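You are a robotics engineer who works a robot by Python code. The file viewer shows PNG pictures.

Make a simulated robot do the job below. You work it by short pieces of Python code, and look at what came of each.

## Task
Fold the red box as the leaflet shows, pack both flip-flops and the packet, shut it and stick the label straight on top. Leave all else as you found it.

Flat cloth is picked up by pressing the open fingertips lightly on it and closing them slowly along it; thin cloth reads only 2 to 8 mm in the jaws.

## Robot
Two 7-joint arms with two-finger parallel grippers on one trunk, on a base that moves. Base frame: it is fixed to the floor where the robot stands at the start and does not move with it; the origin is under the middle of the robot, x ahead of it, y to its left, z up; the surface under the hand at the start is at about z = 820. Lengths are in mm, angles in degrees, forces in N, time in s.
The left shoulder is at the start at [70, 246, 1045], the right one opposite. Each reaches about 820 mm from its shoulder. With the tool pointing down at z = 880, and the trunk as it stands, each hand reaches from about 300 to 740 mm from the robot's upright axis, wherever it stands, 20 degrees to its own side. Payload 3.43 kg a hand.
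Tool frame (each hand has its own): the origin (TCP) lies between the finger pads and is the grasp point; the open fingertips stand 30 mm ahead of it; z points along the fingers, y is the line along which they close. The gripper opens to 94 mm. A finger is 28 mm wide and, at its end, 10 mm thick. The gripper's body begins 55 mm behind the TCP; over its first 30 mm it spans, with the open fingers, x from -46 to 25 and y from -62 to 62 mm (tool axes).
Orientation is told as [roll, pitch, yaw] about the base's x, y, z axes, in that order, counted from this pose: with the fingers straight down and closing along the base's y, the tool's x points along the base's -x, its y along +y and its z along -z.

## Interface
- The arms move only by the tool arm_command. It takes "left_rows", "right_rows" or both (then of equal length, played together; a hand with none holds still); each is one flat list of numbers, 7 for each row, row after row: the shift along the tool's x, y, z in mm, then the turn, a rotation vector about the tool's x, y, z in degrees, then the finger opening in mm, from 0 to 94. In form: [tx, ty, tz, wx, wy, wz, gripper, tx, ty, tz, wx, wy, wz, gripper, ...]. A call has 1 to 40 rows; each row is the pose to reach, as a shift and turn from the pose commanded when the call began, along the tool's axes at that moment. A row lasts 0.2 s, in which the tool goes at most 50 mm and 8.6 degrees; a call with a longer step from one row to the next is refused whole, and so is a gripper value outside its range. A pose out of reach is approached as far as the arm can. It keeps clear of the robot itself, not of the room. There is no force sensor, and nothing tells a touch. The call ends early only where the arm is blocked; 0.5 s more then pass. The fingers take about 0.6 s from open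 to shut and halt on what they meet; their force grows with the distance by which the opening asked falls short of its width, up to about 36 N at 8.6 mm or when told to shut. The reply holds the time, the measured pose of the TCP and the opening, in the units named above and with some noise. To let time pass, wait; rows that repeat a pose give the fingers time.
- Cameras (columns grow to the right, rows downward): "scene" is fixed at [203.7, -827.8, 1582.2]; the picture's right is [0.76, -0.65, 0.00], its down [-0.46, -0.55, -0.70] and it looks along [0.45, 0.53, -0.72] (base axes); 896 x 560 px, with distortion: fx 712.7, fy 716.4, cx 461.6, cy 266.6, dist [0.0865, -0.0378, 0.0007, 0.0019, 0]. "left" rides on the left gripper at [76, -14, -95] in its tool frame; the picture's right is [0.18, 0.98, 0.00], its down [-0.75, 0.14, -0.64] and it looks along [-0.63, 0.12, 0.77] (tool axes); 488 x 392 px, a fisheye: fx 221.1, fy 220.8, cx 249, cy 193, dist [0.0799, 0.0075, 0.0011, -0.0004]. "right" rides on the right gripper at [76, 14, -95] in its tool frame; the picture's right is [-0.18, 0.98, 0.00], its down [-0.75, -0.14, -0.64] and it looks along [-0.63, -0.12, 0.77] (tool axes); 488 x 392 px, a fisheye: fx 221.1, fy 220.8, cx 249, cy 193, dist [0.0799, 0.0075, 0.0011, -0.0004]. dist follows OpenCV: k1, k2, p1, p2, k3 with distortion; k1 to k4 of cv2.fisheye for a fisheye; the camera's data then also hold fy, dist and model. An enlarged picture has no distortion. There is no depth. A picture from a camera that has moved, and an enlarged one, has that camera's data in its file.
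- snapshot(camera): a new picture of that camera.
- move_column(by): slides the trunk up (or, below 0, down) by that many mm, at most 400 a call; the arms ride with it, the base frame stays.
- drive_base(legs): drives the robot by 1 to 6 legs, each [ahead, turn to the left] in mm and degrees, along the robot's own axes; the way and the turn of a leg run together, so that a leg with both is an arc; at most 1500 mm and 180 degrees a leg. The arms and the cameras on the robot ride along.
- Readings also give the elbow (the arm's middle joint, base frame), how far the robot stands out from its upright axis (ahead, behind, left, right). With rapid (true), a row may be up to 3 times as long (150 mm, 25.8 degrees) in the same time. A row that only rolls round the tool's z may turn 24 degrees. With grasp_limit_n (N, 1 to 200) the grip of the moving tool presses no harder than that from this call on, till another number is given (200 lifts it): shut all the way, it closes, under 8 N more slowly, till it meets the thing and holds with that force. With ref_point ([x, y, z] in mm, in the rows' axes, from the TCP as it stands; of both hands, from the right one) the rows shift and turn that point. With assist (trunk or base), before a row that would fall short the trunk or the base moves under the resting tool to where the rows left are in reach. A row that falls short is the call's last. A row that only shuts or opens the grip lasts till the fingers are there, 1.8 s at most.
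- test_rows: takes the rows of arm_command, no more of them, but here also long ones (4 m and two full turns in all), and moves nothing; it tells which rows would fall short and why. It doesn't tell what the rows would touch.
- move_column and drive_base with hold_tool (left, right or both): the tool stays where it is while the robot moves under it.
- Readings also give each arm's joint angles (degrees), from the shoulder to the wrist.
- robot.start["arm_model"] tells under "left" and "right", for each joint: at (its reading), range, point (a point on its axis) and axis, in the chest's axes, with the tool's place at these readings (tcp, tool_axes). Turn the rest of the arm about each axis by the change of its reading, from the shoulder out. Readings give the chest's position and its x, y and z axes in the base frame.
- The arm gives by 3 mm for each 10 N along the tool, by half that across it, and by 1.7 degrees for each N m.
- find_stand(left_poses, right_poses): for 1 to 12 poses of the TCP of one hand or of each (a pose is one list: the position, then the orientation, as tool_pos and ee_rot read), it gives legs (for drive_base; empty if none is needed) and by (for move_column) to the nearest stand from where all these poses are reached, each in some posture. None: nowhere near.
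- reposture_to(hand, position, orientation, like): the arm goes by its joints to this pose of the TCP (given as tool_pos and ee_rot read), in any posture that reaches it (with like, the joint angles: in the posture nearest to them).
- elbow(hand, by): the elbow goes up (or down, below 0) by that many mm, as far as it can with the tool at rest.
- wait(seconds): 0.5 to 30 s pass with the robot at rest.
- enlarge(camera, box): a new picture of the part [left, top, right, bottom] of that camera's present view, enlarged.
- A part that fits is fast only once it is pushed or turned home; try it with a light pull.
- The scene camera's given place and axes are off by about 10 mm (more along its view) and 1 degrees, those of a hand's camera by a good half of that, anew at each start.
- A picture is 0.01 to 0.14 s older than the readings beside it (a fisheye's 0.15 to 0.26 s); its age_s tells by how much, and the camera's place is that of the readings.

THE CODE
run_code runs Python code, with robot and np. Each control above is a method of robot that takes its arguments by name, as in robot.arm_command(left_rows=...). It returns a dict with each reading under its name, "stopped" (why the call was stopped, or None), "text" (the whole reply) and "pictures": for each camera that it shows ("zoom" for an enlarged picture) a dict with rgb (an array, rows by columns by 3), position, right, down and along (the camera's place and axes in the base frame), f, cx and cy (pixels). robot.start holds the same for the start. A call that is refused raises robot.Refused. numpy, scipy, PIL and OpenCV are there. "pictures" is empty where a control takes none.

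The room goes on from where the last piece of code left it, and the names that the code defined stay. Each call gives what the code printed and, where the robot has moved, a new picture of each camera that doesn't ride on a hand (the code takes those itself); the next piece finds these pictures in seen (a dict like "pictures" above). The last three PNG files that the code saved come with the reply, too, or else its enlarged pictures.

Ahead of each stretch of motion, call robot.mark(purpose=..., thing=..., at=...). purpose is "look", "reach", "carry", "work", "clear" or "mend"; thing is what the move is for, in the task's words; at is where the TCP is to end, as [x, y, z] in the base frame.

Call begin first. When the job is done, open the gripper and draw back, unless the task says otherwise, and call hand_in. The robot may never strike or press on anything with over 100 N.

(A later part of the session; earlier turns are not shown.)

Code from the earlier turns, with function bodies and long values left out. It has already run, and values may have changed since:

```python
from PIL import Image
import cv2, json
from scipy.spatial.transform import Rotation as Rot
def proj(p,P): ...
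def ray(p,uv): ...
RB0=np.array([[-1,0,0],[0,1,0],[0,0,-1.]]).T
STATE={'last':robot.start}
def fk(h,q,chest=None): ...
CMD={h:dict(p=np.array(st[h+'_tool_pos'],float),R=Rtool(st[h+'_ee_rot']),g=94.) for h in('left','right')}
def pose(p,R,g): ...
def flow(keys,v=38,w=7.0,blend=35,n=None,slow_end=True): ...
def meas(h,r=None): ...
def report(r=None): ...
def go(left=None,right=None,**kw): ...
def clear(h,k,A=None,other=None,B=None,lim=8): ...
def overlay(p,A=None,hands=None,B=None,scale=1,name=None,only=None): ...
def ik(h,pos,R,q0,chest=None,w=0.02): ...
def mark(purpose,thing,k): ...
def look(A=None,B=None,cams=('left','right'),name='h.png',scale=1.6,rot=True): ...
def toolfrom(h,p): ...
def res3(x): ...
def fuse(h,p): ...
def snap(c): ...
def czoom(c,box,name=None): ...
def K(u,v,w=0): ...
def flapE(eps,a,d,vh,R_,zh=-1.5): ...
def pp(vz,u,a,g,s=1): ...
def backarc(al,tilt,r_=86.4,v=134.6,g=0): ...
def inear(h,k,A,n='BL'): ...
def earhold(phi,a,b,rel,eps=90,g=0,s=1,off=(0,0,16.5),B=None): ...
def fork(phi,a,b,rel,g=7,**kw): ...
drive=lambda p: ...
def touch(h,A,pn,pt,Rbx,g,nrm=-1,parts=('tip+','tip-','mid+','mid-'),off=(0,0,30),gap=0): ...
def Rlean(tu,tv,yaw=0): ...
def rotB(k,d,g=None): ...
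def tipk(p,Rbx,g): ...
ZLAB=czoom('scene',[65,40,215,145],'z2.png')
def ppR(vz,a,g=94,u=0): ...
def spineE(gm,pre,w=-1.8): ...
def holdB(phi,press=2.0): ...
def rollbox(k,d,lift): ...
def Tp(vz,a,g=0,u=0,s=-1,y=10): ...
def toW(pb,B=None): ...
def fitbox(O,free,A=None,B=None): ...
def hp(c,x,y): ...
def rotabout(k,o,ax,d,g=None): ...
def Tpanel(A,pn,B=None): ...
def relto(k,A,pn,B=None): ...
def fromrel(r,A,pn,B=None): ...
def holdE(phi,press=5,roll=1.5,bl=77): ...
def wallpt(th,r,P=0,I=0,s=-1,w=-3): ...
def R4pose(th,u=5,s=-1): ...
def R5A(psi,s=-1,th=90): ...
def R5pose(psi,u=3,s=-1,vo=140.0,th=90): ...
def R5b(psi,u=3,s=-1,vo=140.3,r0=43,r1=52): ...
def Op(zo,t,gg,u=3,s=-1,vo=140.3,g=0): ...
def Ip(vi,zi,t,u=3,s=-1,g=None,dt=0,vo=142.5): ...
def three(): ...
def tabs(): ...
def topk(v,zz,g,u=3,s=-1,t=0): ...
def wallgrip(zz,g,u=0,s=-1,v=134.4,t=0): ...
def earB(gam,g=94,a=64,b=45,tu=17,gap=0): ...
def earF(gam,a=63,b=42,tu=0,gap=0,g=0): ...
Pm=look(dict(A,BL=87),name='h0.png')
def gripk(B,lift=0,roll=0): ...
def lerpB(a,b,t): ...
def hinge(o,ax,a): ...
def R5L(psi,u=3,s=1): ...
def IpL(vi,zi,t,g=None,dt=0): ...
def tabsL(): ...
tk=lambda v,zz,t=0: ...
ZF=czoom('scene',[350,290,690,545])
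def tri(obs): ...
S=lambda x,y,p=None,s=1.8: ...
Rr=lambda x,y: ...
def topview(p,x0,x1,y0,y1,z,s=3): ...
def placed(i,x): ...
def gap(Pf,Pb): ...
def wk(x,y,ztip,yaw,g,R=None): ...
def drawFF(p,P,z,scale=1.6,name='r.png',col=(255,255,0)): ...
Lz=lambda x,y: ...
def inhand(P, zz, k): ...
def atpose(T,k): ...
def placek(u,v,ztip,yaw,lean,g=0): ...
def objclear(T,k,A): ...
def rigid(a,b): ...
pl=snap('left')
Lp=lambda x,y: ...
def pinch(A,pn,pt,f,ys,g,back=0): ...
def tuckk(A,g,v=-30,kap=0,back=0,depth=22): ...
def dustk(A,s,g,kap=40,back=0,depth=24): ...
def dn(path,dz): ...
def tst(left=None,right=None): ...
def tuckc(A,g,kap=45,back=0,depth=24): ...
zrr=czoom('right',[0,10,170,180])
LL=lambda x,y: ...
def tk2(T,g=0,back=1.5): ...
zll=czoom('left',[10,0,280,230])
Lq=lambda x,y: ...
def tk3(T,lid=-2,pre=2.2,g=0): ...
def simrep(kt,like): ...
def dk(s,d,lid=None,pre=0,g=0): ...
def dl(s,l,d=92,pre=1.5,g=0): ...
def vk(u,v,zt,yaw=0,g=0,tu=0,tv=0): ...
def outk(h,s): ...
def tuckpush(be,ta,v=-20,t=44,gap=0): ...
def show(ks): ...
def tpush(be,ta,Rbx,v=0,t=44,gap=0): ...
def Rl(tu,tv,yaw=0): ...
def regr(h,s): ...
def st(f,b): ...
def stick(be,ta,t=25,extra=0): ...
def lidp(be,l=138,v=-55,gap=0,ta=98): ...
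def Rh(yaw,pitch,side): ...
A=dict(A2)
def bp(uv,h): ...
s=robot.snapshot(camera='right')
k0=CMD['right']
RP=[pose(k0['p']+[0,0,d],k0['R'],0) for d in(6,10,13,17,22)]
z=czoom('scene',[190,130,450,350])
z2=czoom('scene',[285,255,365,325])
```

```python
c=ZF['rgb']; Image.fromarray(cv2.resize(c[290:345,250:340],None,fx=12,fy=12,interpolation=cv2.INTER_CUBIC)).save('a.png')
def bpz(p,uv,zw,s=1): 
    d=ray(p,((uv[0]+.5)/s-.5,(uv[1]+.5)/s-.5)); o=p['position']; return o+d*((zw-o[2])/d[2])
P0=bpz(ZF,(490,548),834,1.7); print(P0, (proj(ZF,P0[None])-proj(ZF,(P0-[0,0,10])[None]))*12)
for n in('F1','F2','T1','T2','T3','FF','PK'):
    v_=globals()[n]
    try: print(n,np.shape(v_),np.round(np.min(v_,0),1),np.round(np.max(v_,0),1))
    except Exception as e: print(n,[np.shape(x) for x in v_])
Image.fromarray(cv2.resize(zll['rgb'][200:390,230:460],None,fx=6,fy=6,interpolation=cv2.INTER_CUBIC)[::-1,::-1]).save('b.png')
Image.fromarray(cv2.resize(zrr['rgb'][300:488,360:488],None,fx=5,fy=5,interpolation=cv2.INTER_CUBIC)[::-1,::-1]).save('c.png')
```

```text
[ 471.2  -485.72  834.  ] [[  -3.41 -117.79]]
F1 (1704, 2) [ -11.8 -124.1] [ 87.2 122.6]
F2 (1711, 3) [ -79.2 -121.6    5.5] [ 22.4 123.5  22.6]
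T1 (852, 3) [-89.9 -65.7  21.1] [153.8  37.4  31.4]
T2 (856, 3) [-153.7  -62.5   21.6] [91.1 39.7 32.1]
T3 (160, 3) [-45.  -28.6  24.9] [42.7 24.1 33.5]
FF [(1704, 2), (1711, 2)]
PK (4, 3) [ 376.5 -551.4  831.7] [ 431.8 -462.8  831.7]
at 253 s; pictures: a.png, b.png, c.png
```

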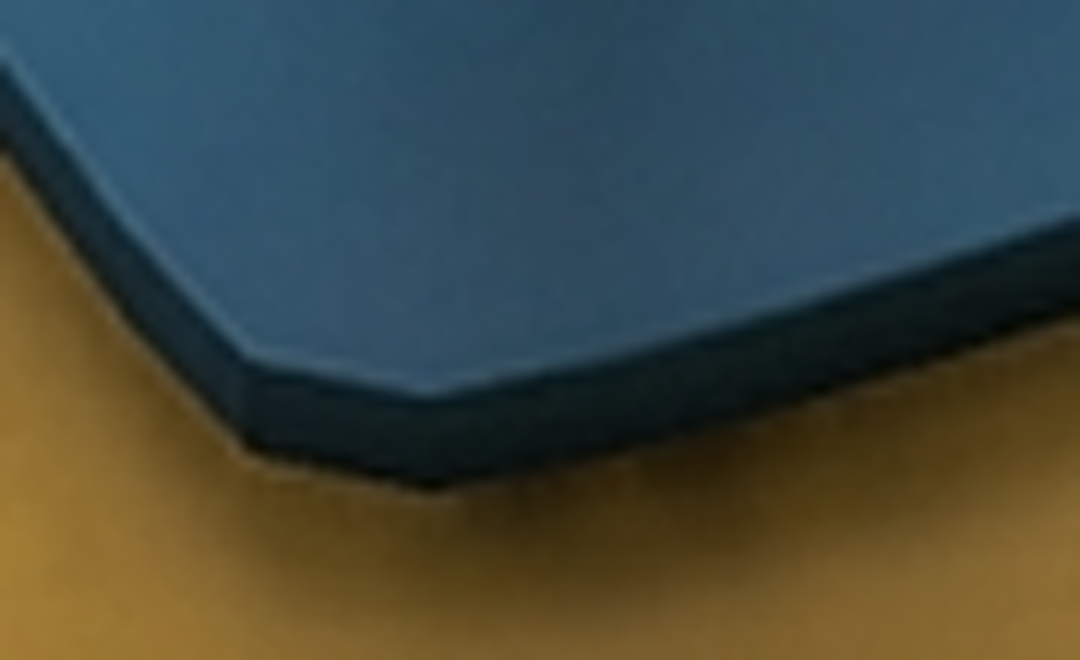

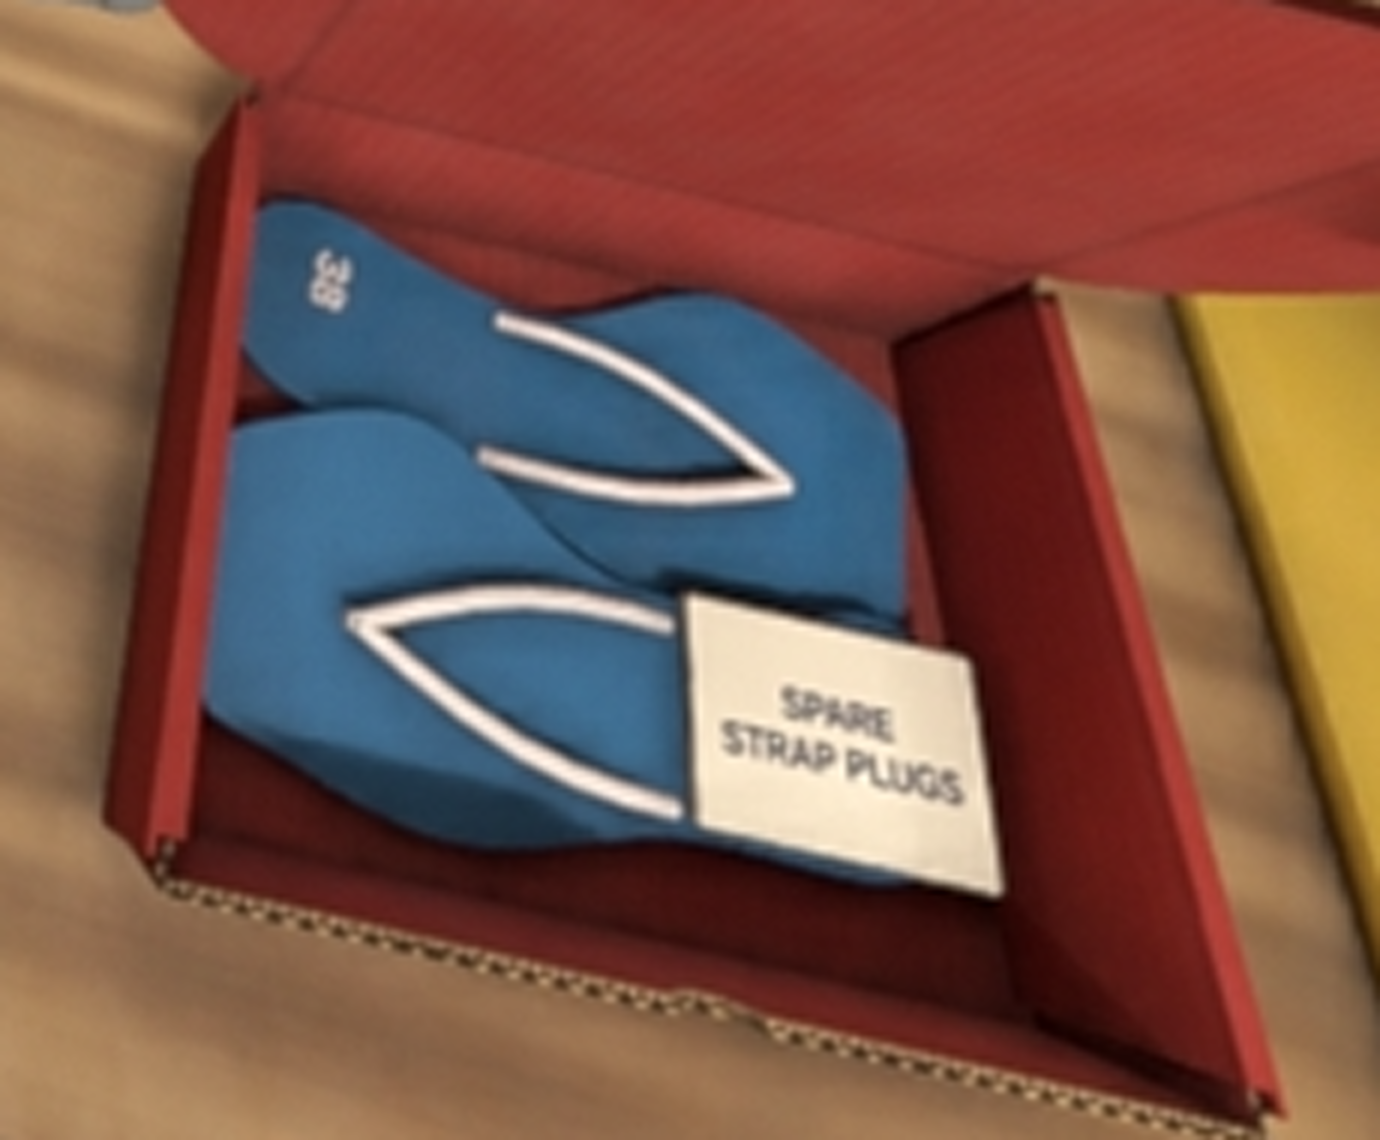

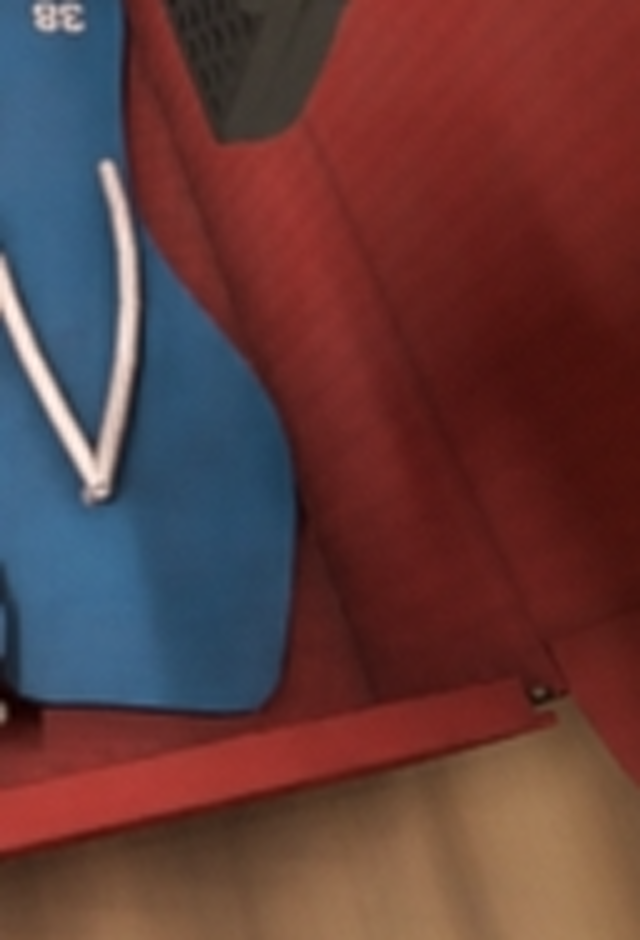

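```python
za=czoom('scene',[690,330,830,455]); Image.fromarray(cv2.resize(za['rgb'],None,fx=1.6,fy=1.6,interpolation=cv2.INTER_CUBIC)).save('a.png')
zb=czoom('scene',[575,235,690,330]); Image.fromarray(cv2.resize(zb['rgb'],None,fx=1.4,fy=1.4,interpolation=cv2.INTER_CUBIC)).save('b.png')
zc=czoom('scene',[785,320,896,415]); Image.fromarray(cv2.resize(zc['rgb'],None,fx=1.4,fy=1.4,interpolation=cv2.INTER_CUBIC)).save('c.png')
```

```text
at 253 s; pictures: a.png, b.png, c.png
```

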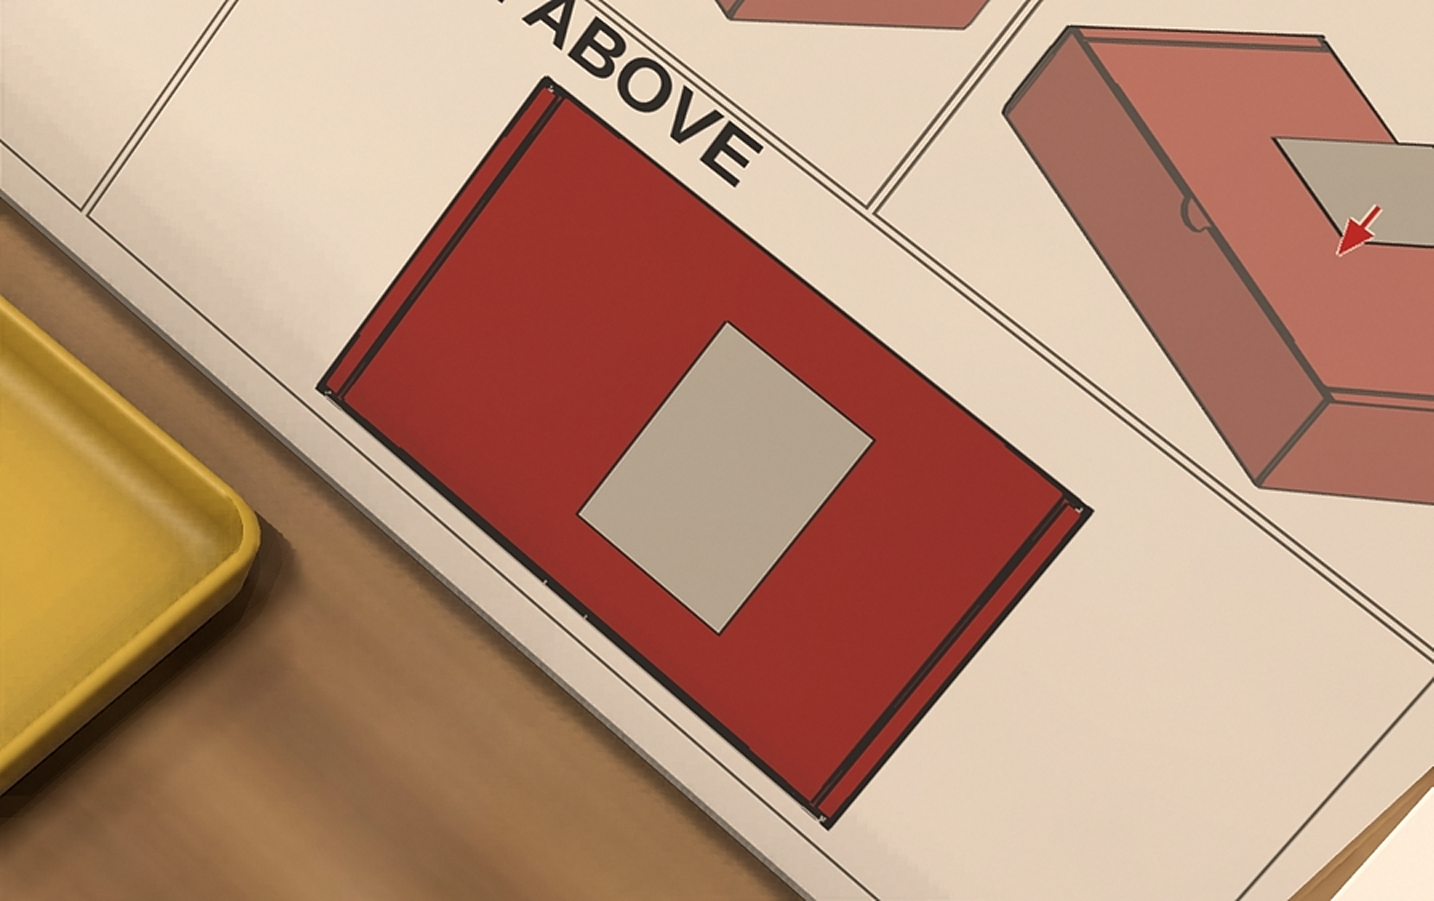

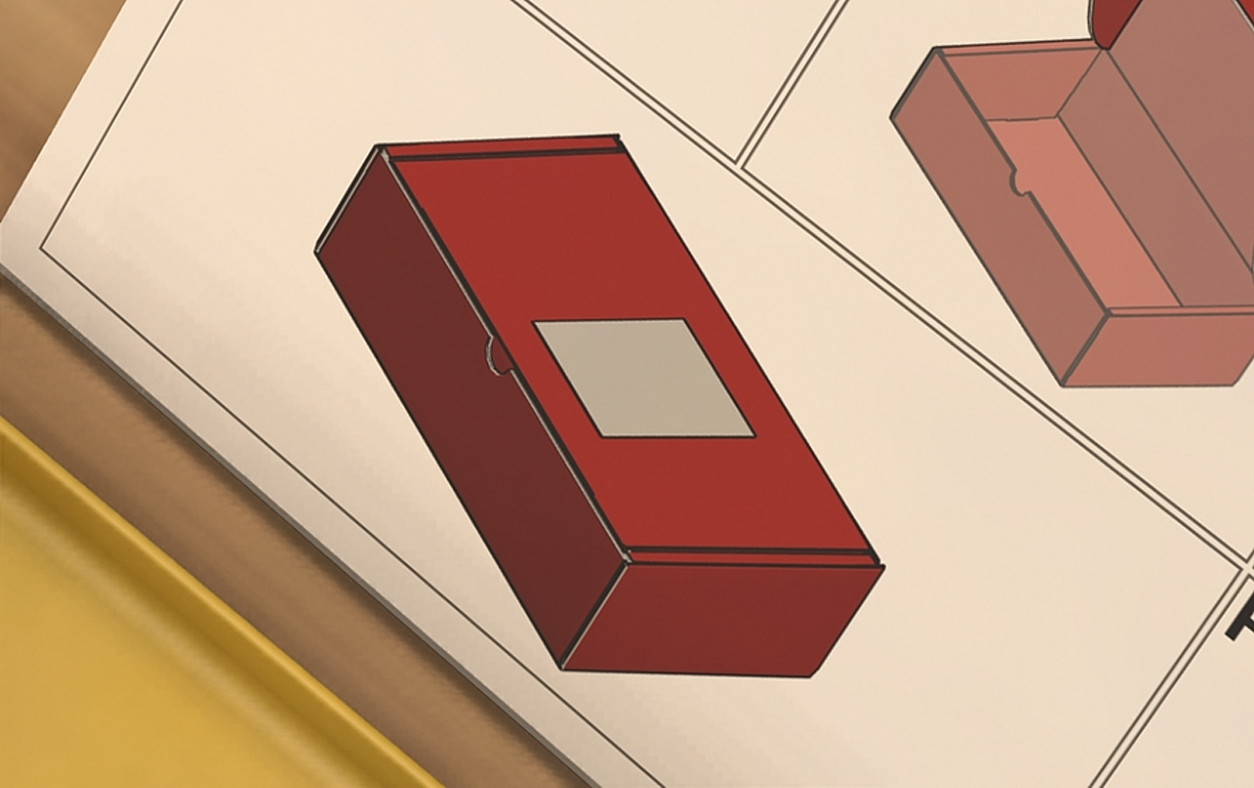

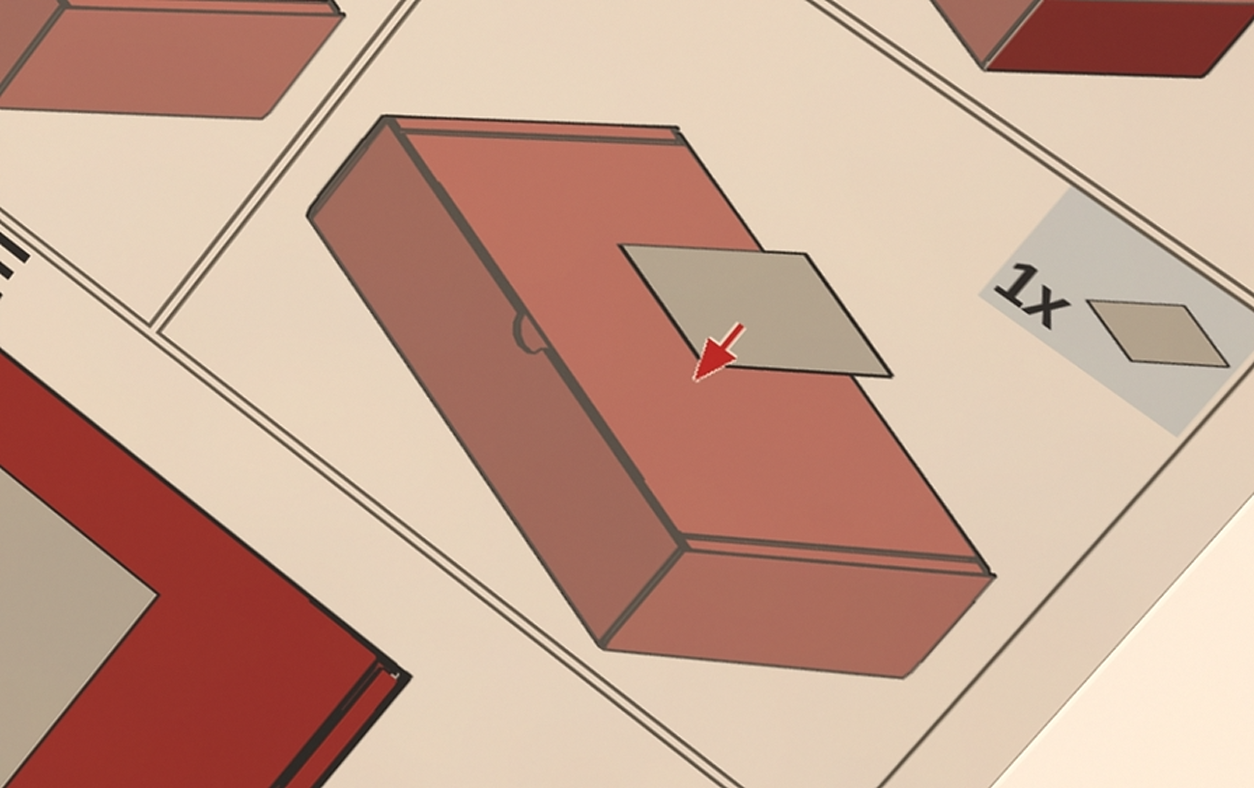

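```python
H=cv2.getPerspectiveTransform(np.float32([(548,79),(1091,511),(829,827),(318,388)]),np.float32([(92.7,139),(92.7,-139),(-92.7,-139),(-92.7,139)]))
Lc=cv2.perspectiveTransform(np.float32([[(726,322),(874,440),(719,635),(578,514)]]),H)[0]; print(Lc,Lc.mean(0))
q0=np.array(STATE['last']['left_joint angles']); print(q0)
def simrepL(kt,like,g=0):
    q1,e1,e2=ik('left',kt['p'],kt['R'],like); p0=fk('left',q0)[0]; out=[]
    for t in np.linspace(0,1,13):
        p,R,pts,ax=fk('left',q0+(q1-q0)*t); k=pose(p,R,g); c=clear('left',k,A,other=CMD['right'],lim=70)
        d=kt['p']-p0; s=np.clip((p-p0)@d/(d@d),0,1)
        out.append((np.round(p).astype(int).tolist(),np.round(R[:,2],2).tolist(),int(np.linalg.norm(p-p0-s*d)),c[:1]))
    return q1,e1,out
for side,like in[(-1,[78,71,25,113,-103,102,28]),(-1,[45,80,62,113,-105,90,31]),(1,[60,78,48,113,-56,86,-98])]:
    R1=Rh(-3.2,0,side); kt=pose(np.array([418,360.6,893.6])-R1[:,2]*(30+45),R1,0)
    q1,e1,out=simrepL(kt,like); print(side,np.round(q1),round(e1,1),kt['p'])
    for o in out: print('   ',o)
Image.fromarray(cv2.resize(ZLAB['rgb'],None,fx=2,fy=2,interpolation=cv2.INTER_CUBIC)).save('a.png')
zc=czoom('scene',[70,40,210,140]); Image.fromarray(cv2.resize(zc['rgb'],None,fx=1.4,fy=1.4,interpolation=cv2.INTER_CUBIC)).save('c.png')
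```

```text
[[ 56.41  18.43]
 [ 56.97 -57.24]
 [-57.76 -57.69]
 [-57.19  17.93]] [ -0.39 -19.64]
[ 75.2  26.3  84.8 116.9 -96.8 -78.6 117.4]
-1 [  75.   75.   23.  116. -111.  107.   25.] 0.0 [343.12 364.79 893.6 ]
    ([384, -48, 962], [0.18, -0.34, -0.93], 0, [(51.2, 'tip+', 'F')])
    ([371, -44, 935], [0.08, -0.44, -0.89], 28, [(52.2, 'tip+', 'F')])
    ([361, -37, 915], [0.02, -0.56, -0.83], 48, [(61.7, 'mid+', 'F')])
    ([357, -28, 902], [0.0, -0.67, -0.74], 60, [(52.0, 'tip+', 'table')])
    ([357, -14, 894], [0.04, -0.77, -0.64], 65, [(45.7, 'tip+', 'table')])
    ([362, 6, 890], [0.12, -0.84, -0.52], 63, [(44.0, 'tip+', 'table')])
    ([371, 33, 889], [0.24, -0.88, -0.41], 59, [(40.0, 'rail', 'table')])
    ([380, 69, 889], [0.39, -0.87, -0.3], 53, [(32.4, 'rail', 'table')])
    ([388, 114, 890], [0.55, -0.81, -0.21], 49, [(43.8, 'pack', 'table')])
    ([391, 168, 891], [0.71, -0.69, -0.13], 45, [(53.4, 'mid+', 'table')])
    ([387, 229, 892], [0.85, -0.52, -0.07], 39, [(52.2, 'pack', 'label')])
    ([372, 296, 893], [0.95, -0.3, -0.03], 25, [(15.0, 'tip+', 'label')])
    ([343, 365, 894], [1.0, -0.06, -0.0], 0, [(24.2, 'tip+', 'label')])
-1 [  42.   82.   60.  116. -112.   96.   28.] 0.0 [343.12 364.79 893.6 ]
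    ([384, -48, 962], [0.18, -0.34, -0.93], 0, [(51.2, 'tip+', 'F')])
    ([372, -47, 940], [0.08, -0.47, -0.88], 24, [(51.9, 'tip+', 'F')])
    ([365, -44, 925], [0.03, -0.6, -0.8], 40, [(58.7, 'tip-', 'F')])
    ([363, -37, 915], [0.02, -0.72, -0.7], 48, [(59.5, 'tip-', 'F')])
    ([366, -24, 908], [0.07, -0.81, -0.58], 51, [(54.6, 'tip-', 'F')])
    ([372, -5, 904], [0.17, -0.87, -0.46], 50, [(44.7, 'tip-', 'F')])
    ([381, 24, 900], [0.3, -0.89, -0.35], 49, [(31.9, 'tip-', 'F')])
    ([390, 62, 897], [0.45, -0.86, -0.25], 49, [(35.8, 'rail', 'table')])
    ([395, 109, 894], [0.61, -0.78, -0.17], 50, [(41.9, 'pack', 'table')])
    ([396, 165, 891], [0.75, -0.65, -0.11], 48, [(52.5, 'mid+', 'table')])
    ([388, 227, 889], [0.88, -0.48, -0.06], 41, [(51.3, 'mid+', 'table')])
    ([371, 295, 889], [0.96, -0.28, -0.03], 26, [(15.3, 'tip-', 'label')])
    ([343, 365, 894], [1.0, -0.06, -0.0], 0, [(24.2, 'tip+', 'label')])
1 [  58.   80.   42.  116. -112.  100. -153.] 0.0 [343.12 364.79 893.6 ]
    ([384, -48, 962], [0.18, -0.34, -0.93], 0, [(51.2, 'tip+', 'F')])
    ([372, -44, 938], [0.08, -0.45, -0.89], 25, [(49.4, 'tip+', 'F')])
    ([365, -39, 920], [0.03, -0.58, -0.82], 43, [(54.5, 'mid+', 'F')])
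    ([362, -30, 908], [0.02, -0.69, -0.72], 53, [(45.2, 'rail', 'F')])
    ([364, -17, 901], [0.06, -0.79, -0.61], 57, [(44.4, 'rail', 'SL')])
    ([369, 3, 896], [0.15, -0.85, -0.5], 56, [(46.6, 'tip+', 'table')])
    ([378, 31, 894], [0.27, -0.88, -0.39], 54, [(39.0, 'tip+', 'F')])
    ([386, 67, 893], [0.42, -0.86, -0.28], 51, [(42.2, 'tip+', 'F')])
    ([393, 113, 891], [0.58, -0.79, -0.2], 50, [(48.9, 'tip-', 'table')])
    ([395, 167, 891], [0.73, -0.67, -0.12], 47, [(47.7, 'mid-', 'table')])
    ([388, 229, 890], [0.86, -0.5, -0.07], 41, [(46.8, 'rail', 'label')])
    ([372, 296, 891], [0.96, -0.29, -0.03], 26, [(13.2, 'tip+', 'label')])
    ([343, 365, 894], [1.0, -0.06, 0.0], 0, [(24.2, 'tip-', 'label')])
at 253 s; pictures: a.png, c.png
```

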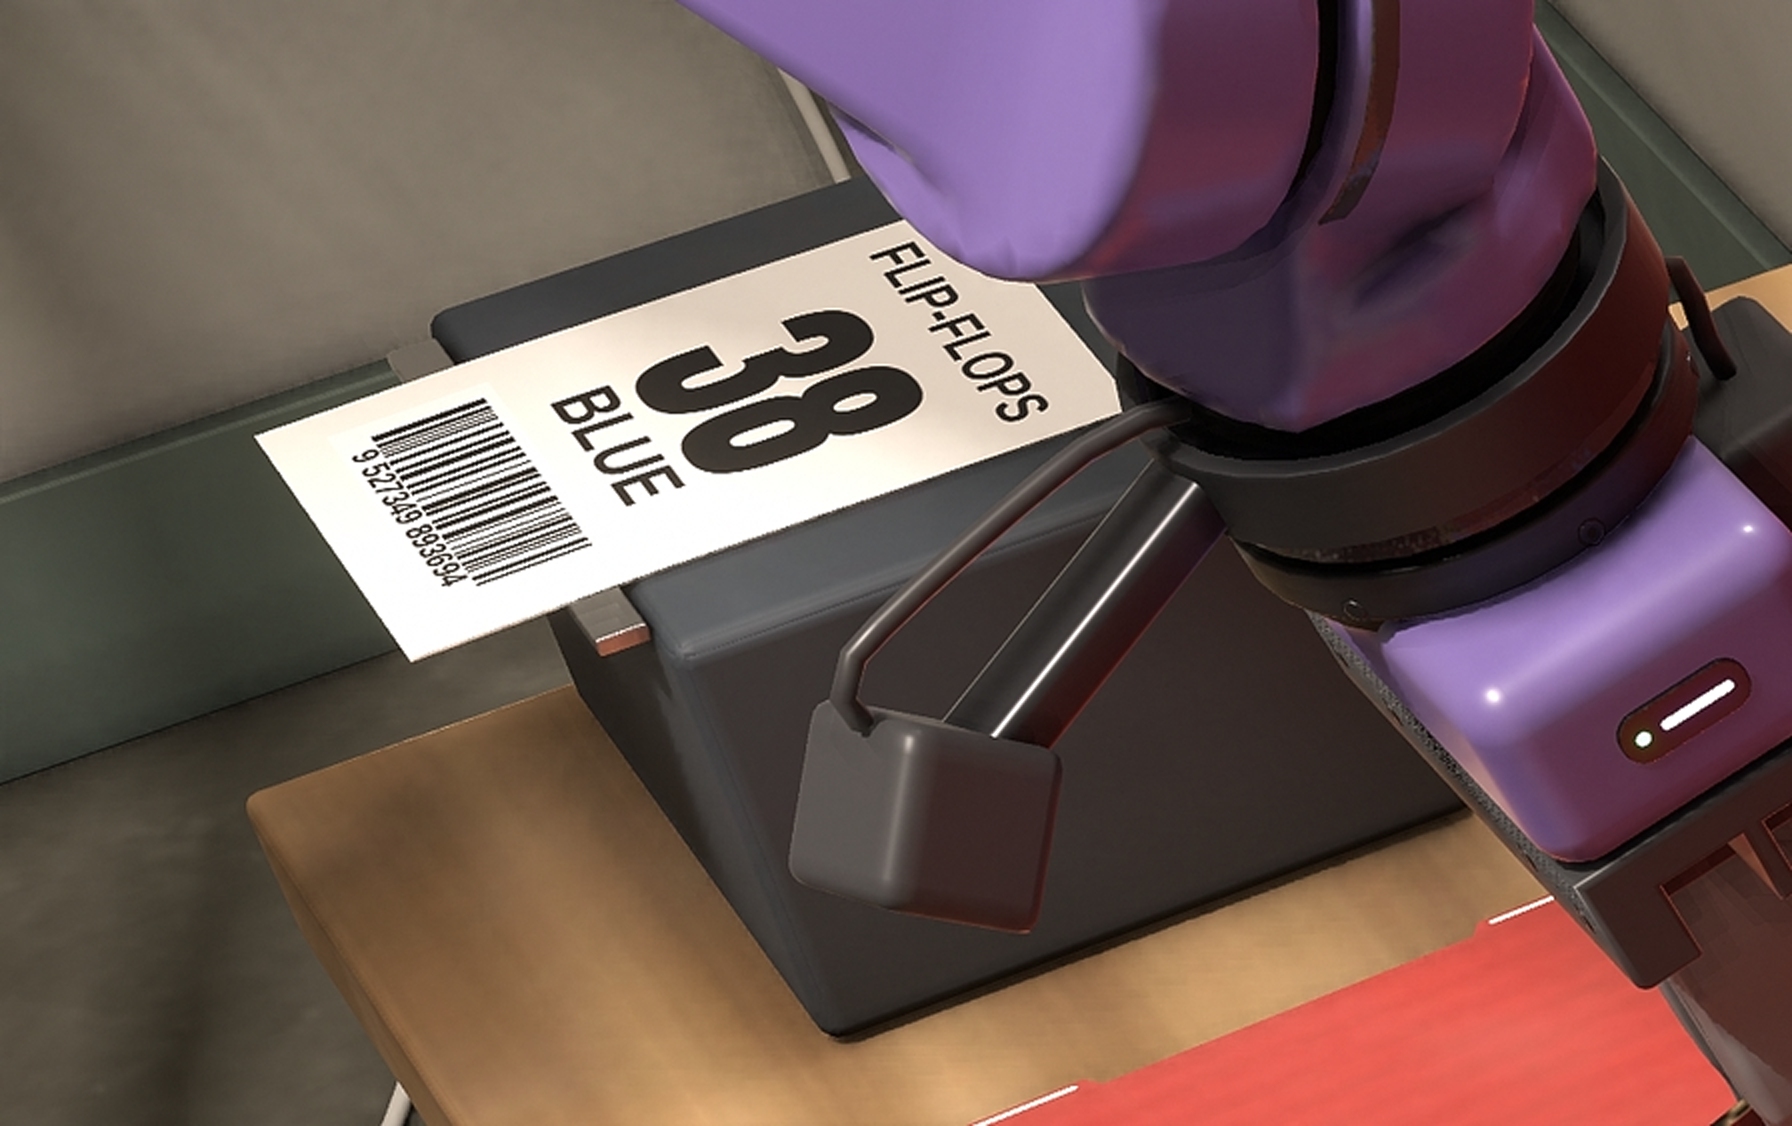

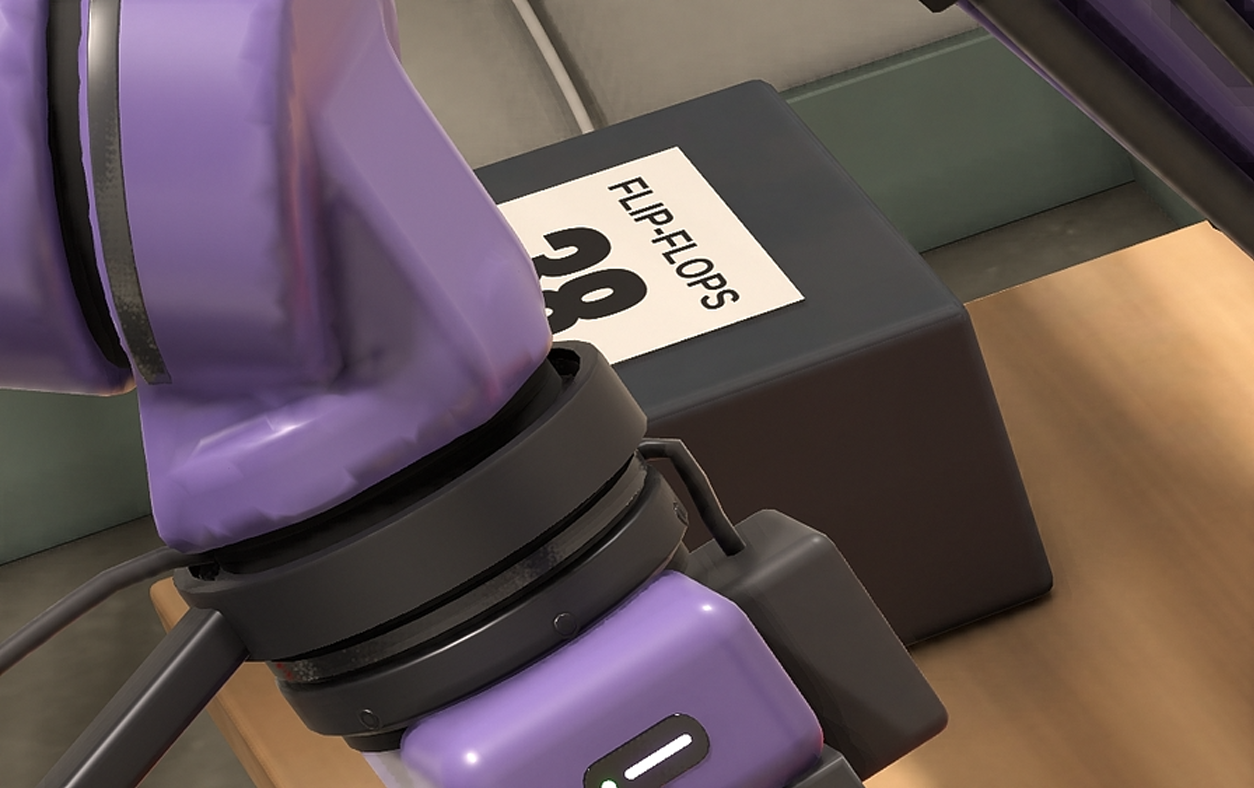

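```python
R1=Rh(-5,8,-1); kt=pose(np.array([328.,364,925]),R1,0)
q1,e1,out=simrepL(kt,[62,76,42,114,-110,98,30]); print(np.round(q1),round(e1,1))
for o in out: print('   ',o)
rpy=Rot.from_matrix(kt['R']@RB0.T).as_euler('xyz',degrees=True); print(rpy)
print(np.round(fk('left',q1)[2]).astype(int))
```

```text
[  67.   98.   40.  128. -106.   75.   34.] 0.0
    ([384, -48, 962], [0.18, -0.34, -0.93], 0, [(51.2, 'tip+', 'F')])
    ([376, -31, 938], [0.1, -0.42, -0.9], 23, [(47.1, 'tip+', 'F')])
    ([369, -14, 919], [0.05, -0.52, -0.85], 40, [(53.0, 'tip-', 'F')])
    ([365, 5, 907], [0.03, -0.62, -0.79], 51, [(55.8, 'tip+', 'table')])
    ([363, 25, 899], [0.06, -0.7, -0.71], 57, [(49.0, 'tip+', 'table')])
    ([364, 48, 895], [0.13, -0.77, -0.62], 58, [(46.8, 'tip+', 'table')])
    ([367, 76, 895], [0.24, -0.81, -0.53], 56, [(48.2, 'tip+', 'table')])
    ([371, 110, 896], [0.38, -0.81, -0.44], 52, [(52.2, 'tip+', 'table')])
    ([374, 150, 900], [0.53, -0.77, -0.36], 47, [(57.9, 'tip+', 'table')])
    ([374, 197, 905], [0.69, -0.67, -0.29], 42, [(62.4, 'pack', 'label')])
    ([368, 249, 910], [0.83, -0.51, -0.23], 34, [(55.8, 'tip+', 'disp')])
    ([353, 306, 917], [0.93, -0.32, -0.18], 21, [(19.0, 'tip+', 'label')])
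    ([328, 364, 925], [0.99, -0.09, -0.14], 0, [(44.9, 'tip+', 'label')])
[-82.   0.  85.]
[[  69  178 1244]
 [  69  247 1244]
 [  58  333 1249]
 [  41  537 1231]
 [  74  504 1131]
 [ 141  380  951]
 [ 195  376  944]]
at 253 s; pictures: none, as the robot has not moved
```

```python
sc=snap('scene'); print(bpz(sc,(57,178),25))
R1=Rh(-5,8,-1); kt=pose(np.array([332.,364,918]),R1,0)
q1,e1,out=simrepL(kt,[75,76,28,114,-110,100,28]); print(np.round(q1),round(e1,1),[o[3] for o in out],np.round(fk('left',q1)[2][3]))
rpy=Rot.from_matrix(kt['R']@RB0.T).as_euler('xyz',degrees=True)
mark('reach','label',kt)
r=robot.reposture_to(hand='left',position=[float(x) for x in kt['p']],orientation=[float(x) for x in rpy],like=[float(x) for x in q1])
STATE['last']=r; CMD['left']=dict(kt); report(r)
zc=czoom('scene',[40,30,210,150]); Image.fromarray(cv2.resize(zc['rgb'],None,fx=1.5,fy=1.5,interpolation=cv2.INTER_CUBIC)).save('c.png')
PL=snap('left'); Image.fromarray(cv2.resize(PL['rgb'],None,fx=2.4,fy=2.4,interpolation=cv2.INTER_CUBIC)).save('a.png')
```

```text
[ 385.43 1437.41   25.  ]
[  83.   99.   24.  127. -106.   72.   35.] 0.0 [[(51.2, 'tip+', 'F')], [(42.3, 'tip+', 'F')], [(45.0, 'tip-', 'F')], [(46.1, 'mid-', 'F')], [(41.5, 'tip+', 'table')], [(38.2, 'tip+', 'table')], [(39.4, 'tip+', 'table')], [(44.1, 'tip+', 'table')], [(51.2, 'tip+', 'table')], [(46.9, 'pack', 'label')], [(39.9, 'tip+', 'disp')], [(10.7, 'tip+', 'label')], [(38.6, 'tip+', 'label')]] [  33.  535. 1221.]
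t 257.0 stopped: None chest [-0.8, 1.2, 1243.6]
  left pos [331.6 363.7 918.8] err(box axes) [-0.4  -0.29  0.8 ] rot err [-0.12 -0.19  0.2 ] g 0.1 q [  82   99   25  126 -107   73   35]
  right pos [ 501.9 -178.2  945.9] err(box axes) [ 1.36 -0.89  0.12] rot err [0.1 0.  0.1] g 0.0 q [ 127  -11   -9   99 -136   51   31]
at 257 s; pictures: scene, c.png, a.png
```

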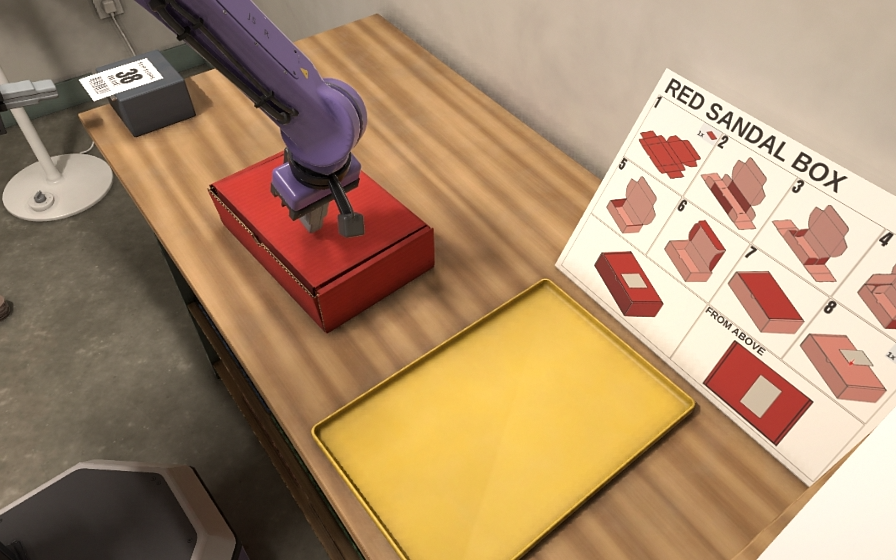

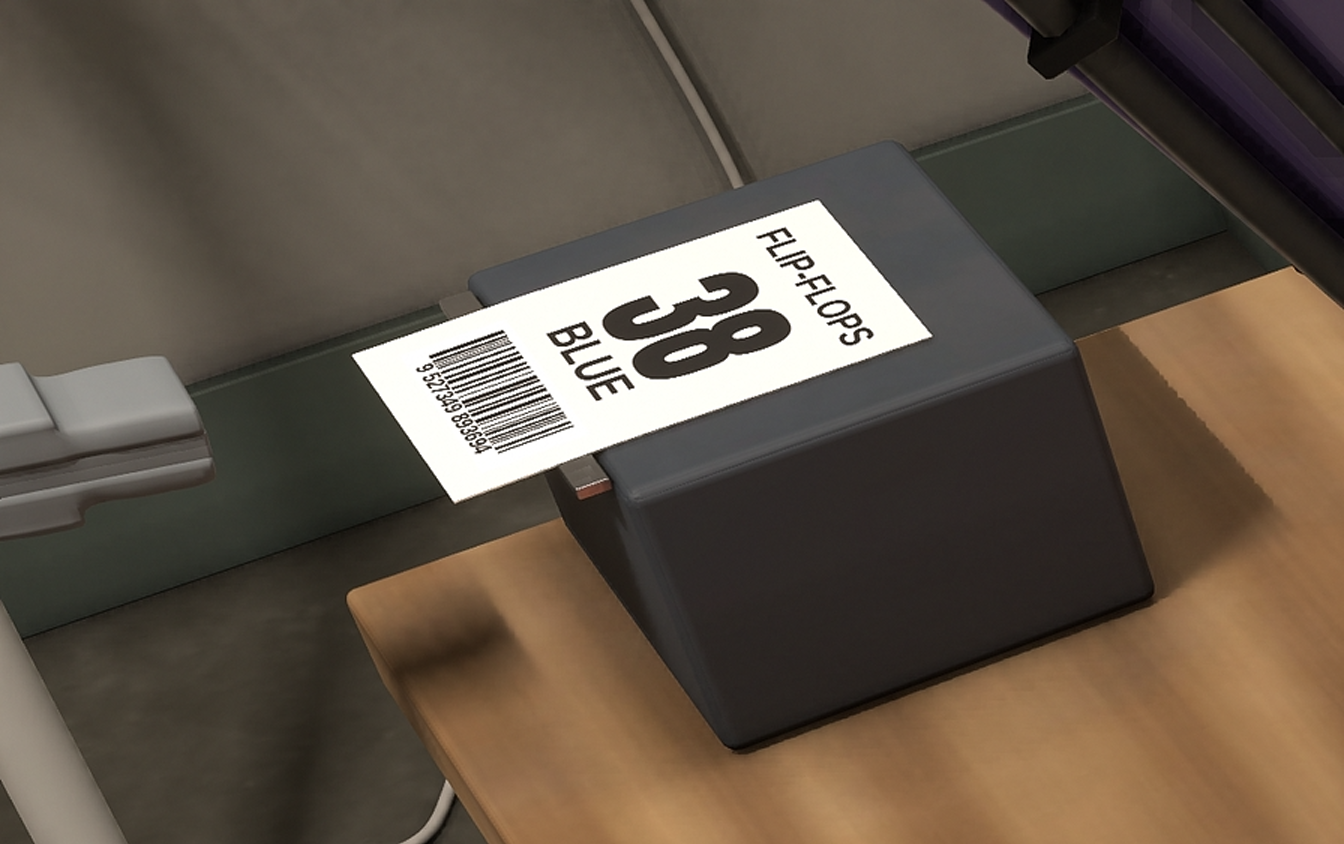

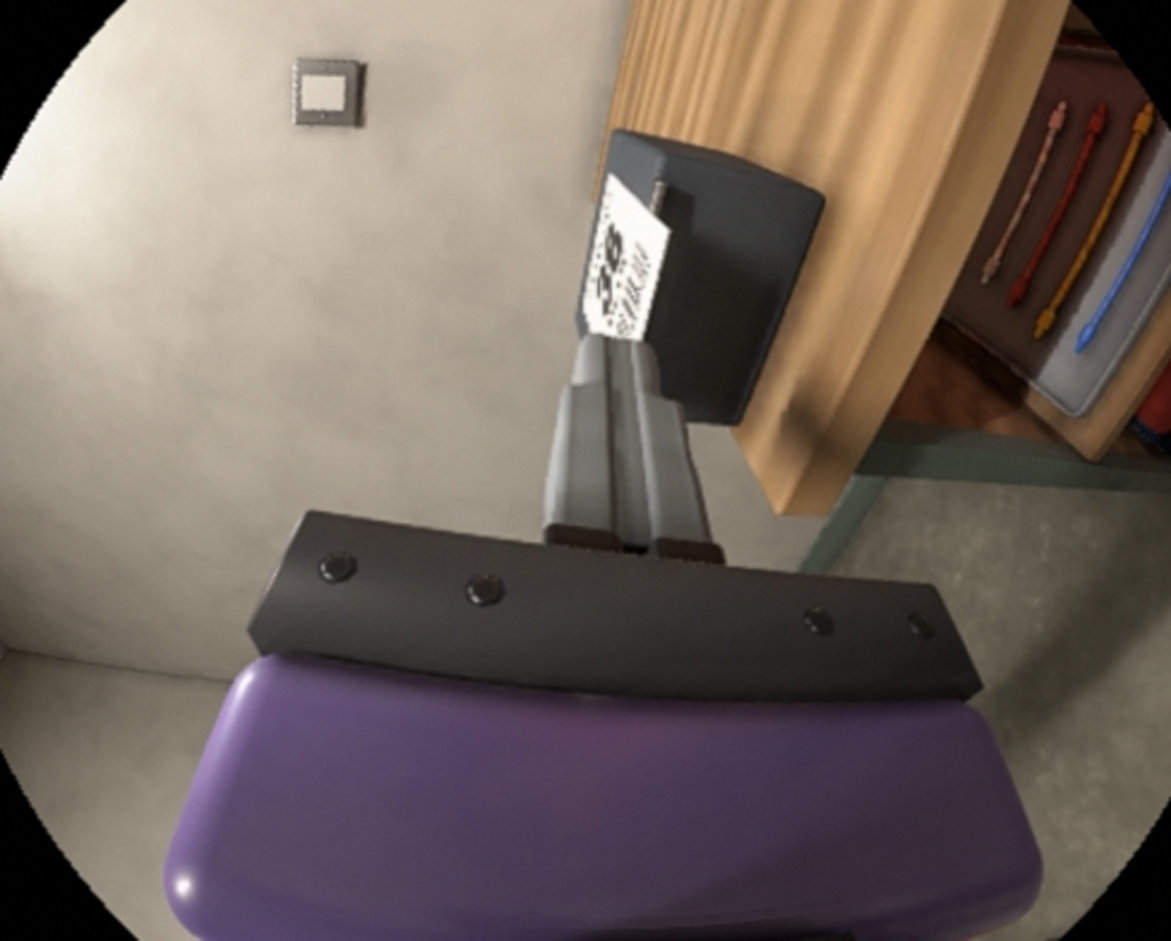

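```python
zl=czoom('left',[215,40,325,160]); Image.fromarray(cv2.resize(zl['rgb'],None,fx=2,fy=2,interpolation=cv2.INTER_CUBIC)).save('a.png')
s_=lambda uv,s:((uv[0]+.5)/s-.5,(uv[1]+.5)/s-.5)
for n,a,b in[('FR',(455,503),(670,231)),('RR',(932,336),(611,172)),('bar',(578,488),(660,183))]:
    print(n,tri([(zc,s_(a,1.5)),(PL,s_(b,2.4))]))
for zz_ in(893.6,):
    C=np.array([bpz(zc,q,zz_,1.5) for q in[(351,354),(455,503),(932,336),(819,199)]]); print(C,[np.linalg.norm(C[i]-C[i-1]) for i in range(4)])
print(bpz(zc,(576,487),891,1.5),bpz(zc,(610,480),891,1.5),bpz(zc,(439,298),891,1.5))
m=meas('left'); overlay(zc,None,hands={'left':m},scale=1.5,name='c.png')
```

```text
FR (array([400.29, 323.31, 894.  ]), [0.5, 0.5])
RR (array([513.47, 315.53, 895.12]), [0.4, 0.4])
bar (array([424.18, 310.34, 894.13]), [0.3, 0.3])
[[404.9  399.83 893.6 ]
 [400.2  323.08 893.6 ]
 [513.95 317.32 893.6 ]
 [519.04 393.2  893.6 ]] [np.float64(114.33842104097053), np.float64(76.89490342261793), np.float64(113.89887187590324), np.float64(76.05250072608155)]
[424.81 315.61 891.  ] [431.96 313.24 891.  ] [431.03 414.92 891.  ]
at 257 s; pictures: a.png, c.png
```

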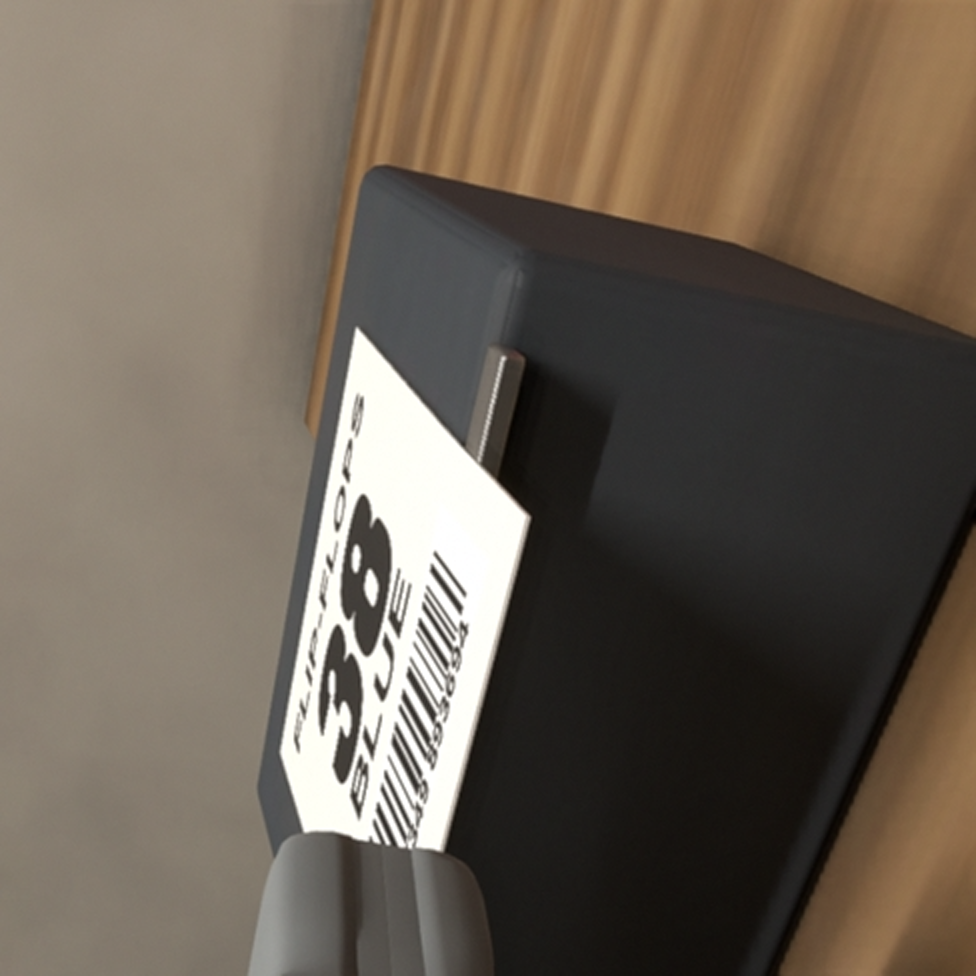

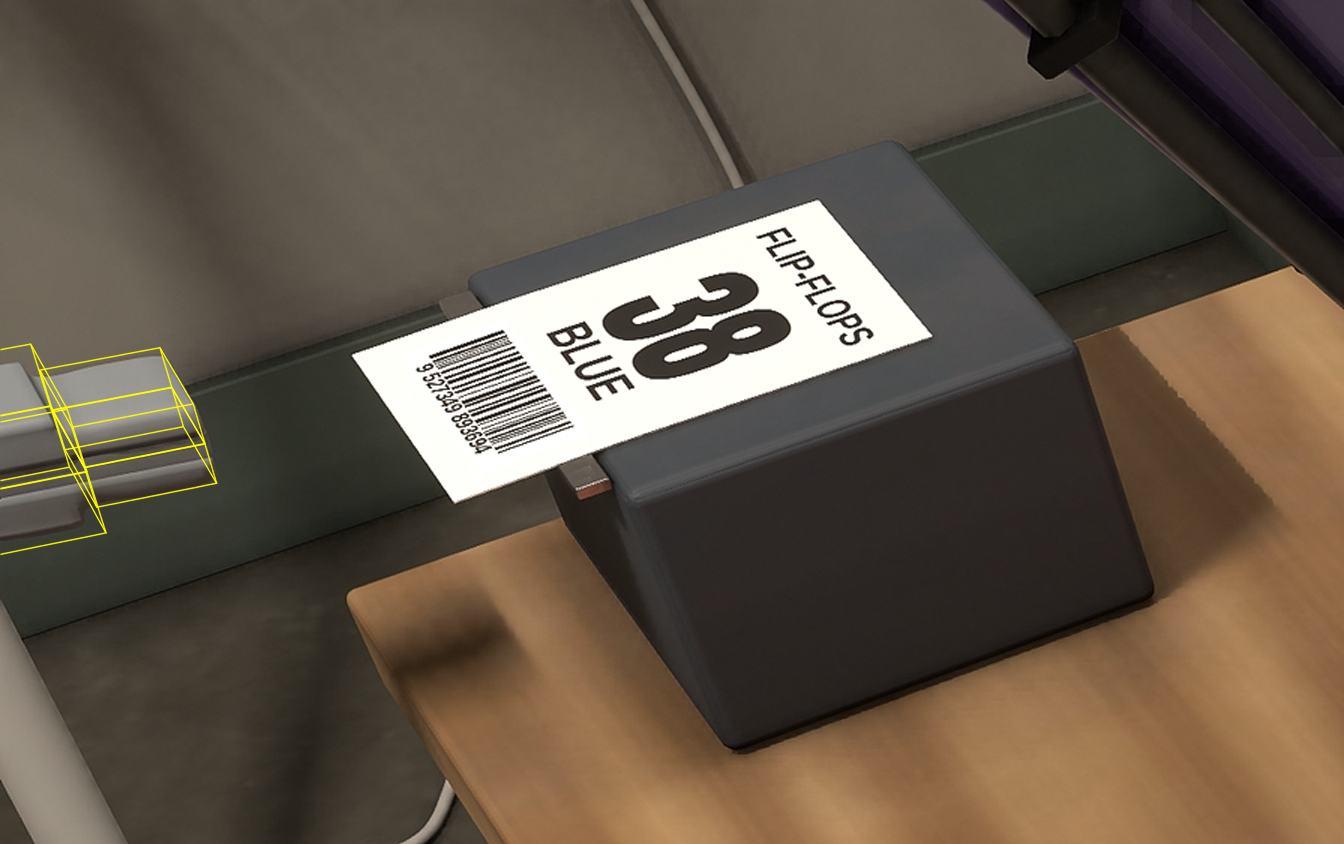

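```python
LY=-3.2; R1=Rh(LY,0,-1); E0=np.array([402.5,361.4,894.2]); f=R1[:,2]
kg=pose(E0+f*(18-30),R1,22); kp=pose(E0+f*(-16-30),R1,24); kp['blend']=12
LP=flow([CMD['left'],kp,kg],v=16,w=4)
for k in LP: print(np.round(k['p'],1),round(k['g'],1),clear('left',k,A,lim=14)[:2])
t=tst(LP); print(t)
if t.startswith('every'):
    mark('reach','label',kg); r=go(left=LP)
    zc=czoom('scene',[40,30,210,150]); overlay(zc,None,hands={'left':meas('left')},scale=1.5,name='c.png')
    zl=czoom('left',[190,60,330,200]); Image.fromarray(cv2.resize(zl['rgb'],None,fx=2,fy=2,interpolation=cv2.INTER_CUBIC)).save('a.png')
```

```text
[339.6 364.  910.7] 7.4 []
[350.3 364.  900.5] 17.7 []
[365.2 363.5 894.4] 23.3 [(5.8, 'tip+', 'label')]
[380.  362.7 894.2] 22.6 [(5.1, 'tip+', 'label'), (13.1, 'mid+', 'label')]
[390.5 362.1 894.2] 22.0 [(4.0, 'tip+', 'disp'), (4.8, 'tip+', 'label')]
every row is in reach
t 258.8 stopped: None chest [-0.2, 0.3, 1242.5]
  left pos [390.7 361.7 895.2] err(box axes) [ 0.18 -0.37  1.  ] rot err [-0.21 -0.09 -0.1 ] g 21.9 q [  81   70   22  114 -102  104   28]
  right pos [ 501.8 -178.1  945.9] err(box axes) [ 1.27 -0.79  0.12] rot err [0.1 0.  0.1] g 0.0 q [ 128  -11   -9   99 -137   52   31]
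at 259 s; pictures: scene, c.png, a.png
```

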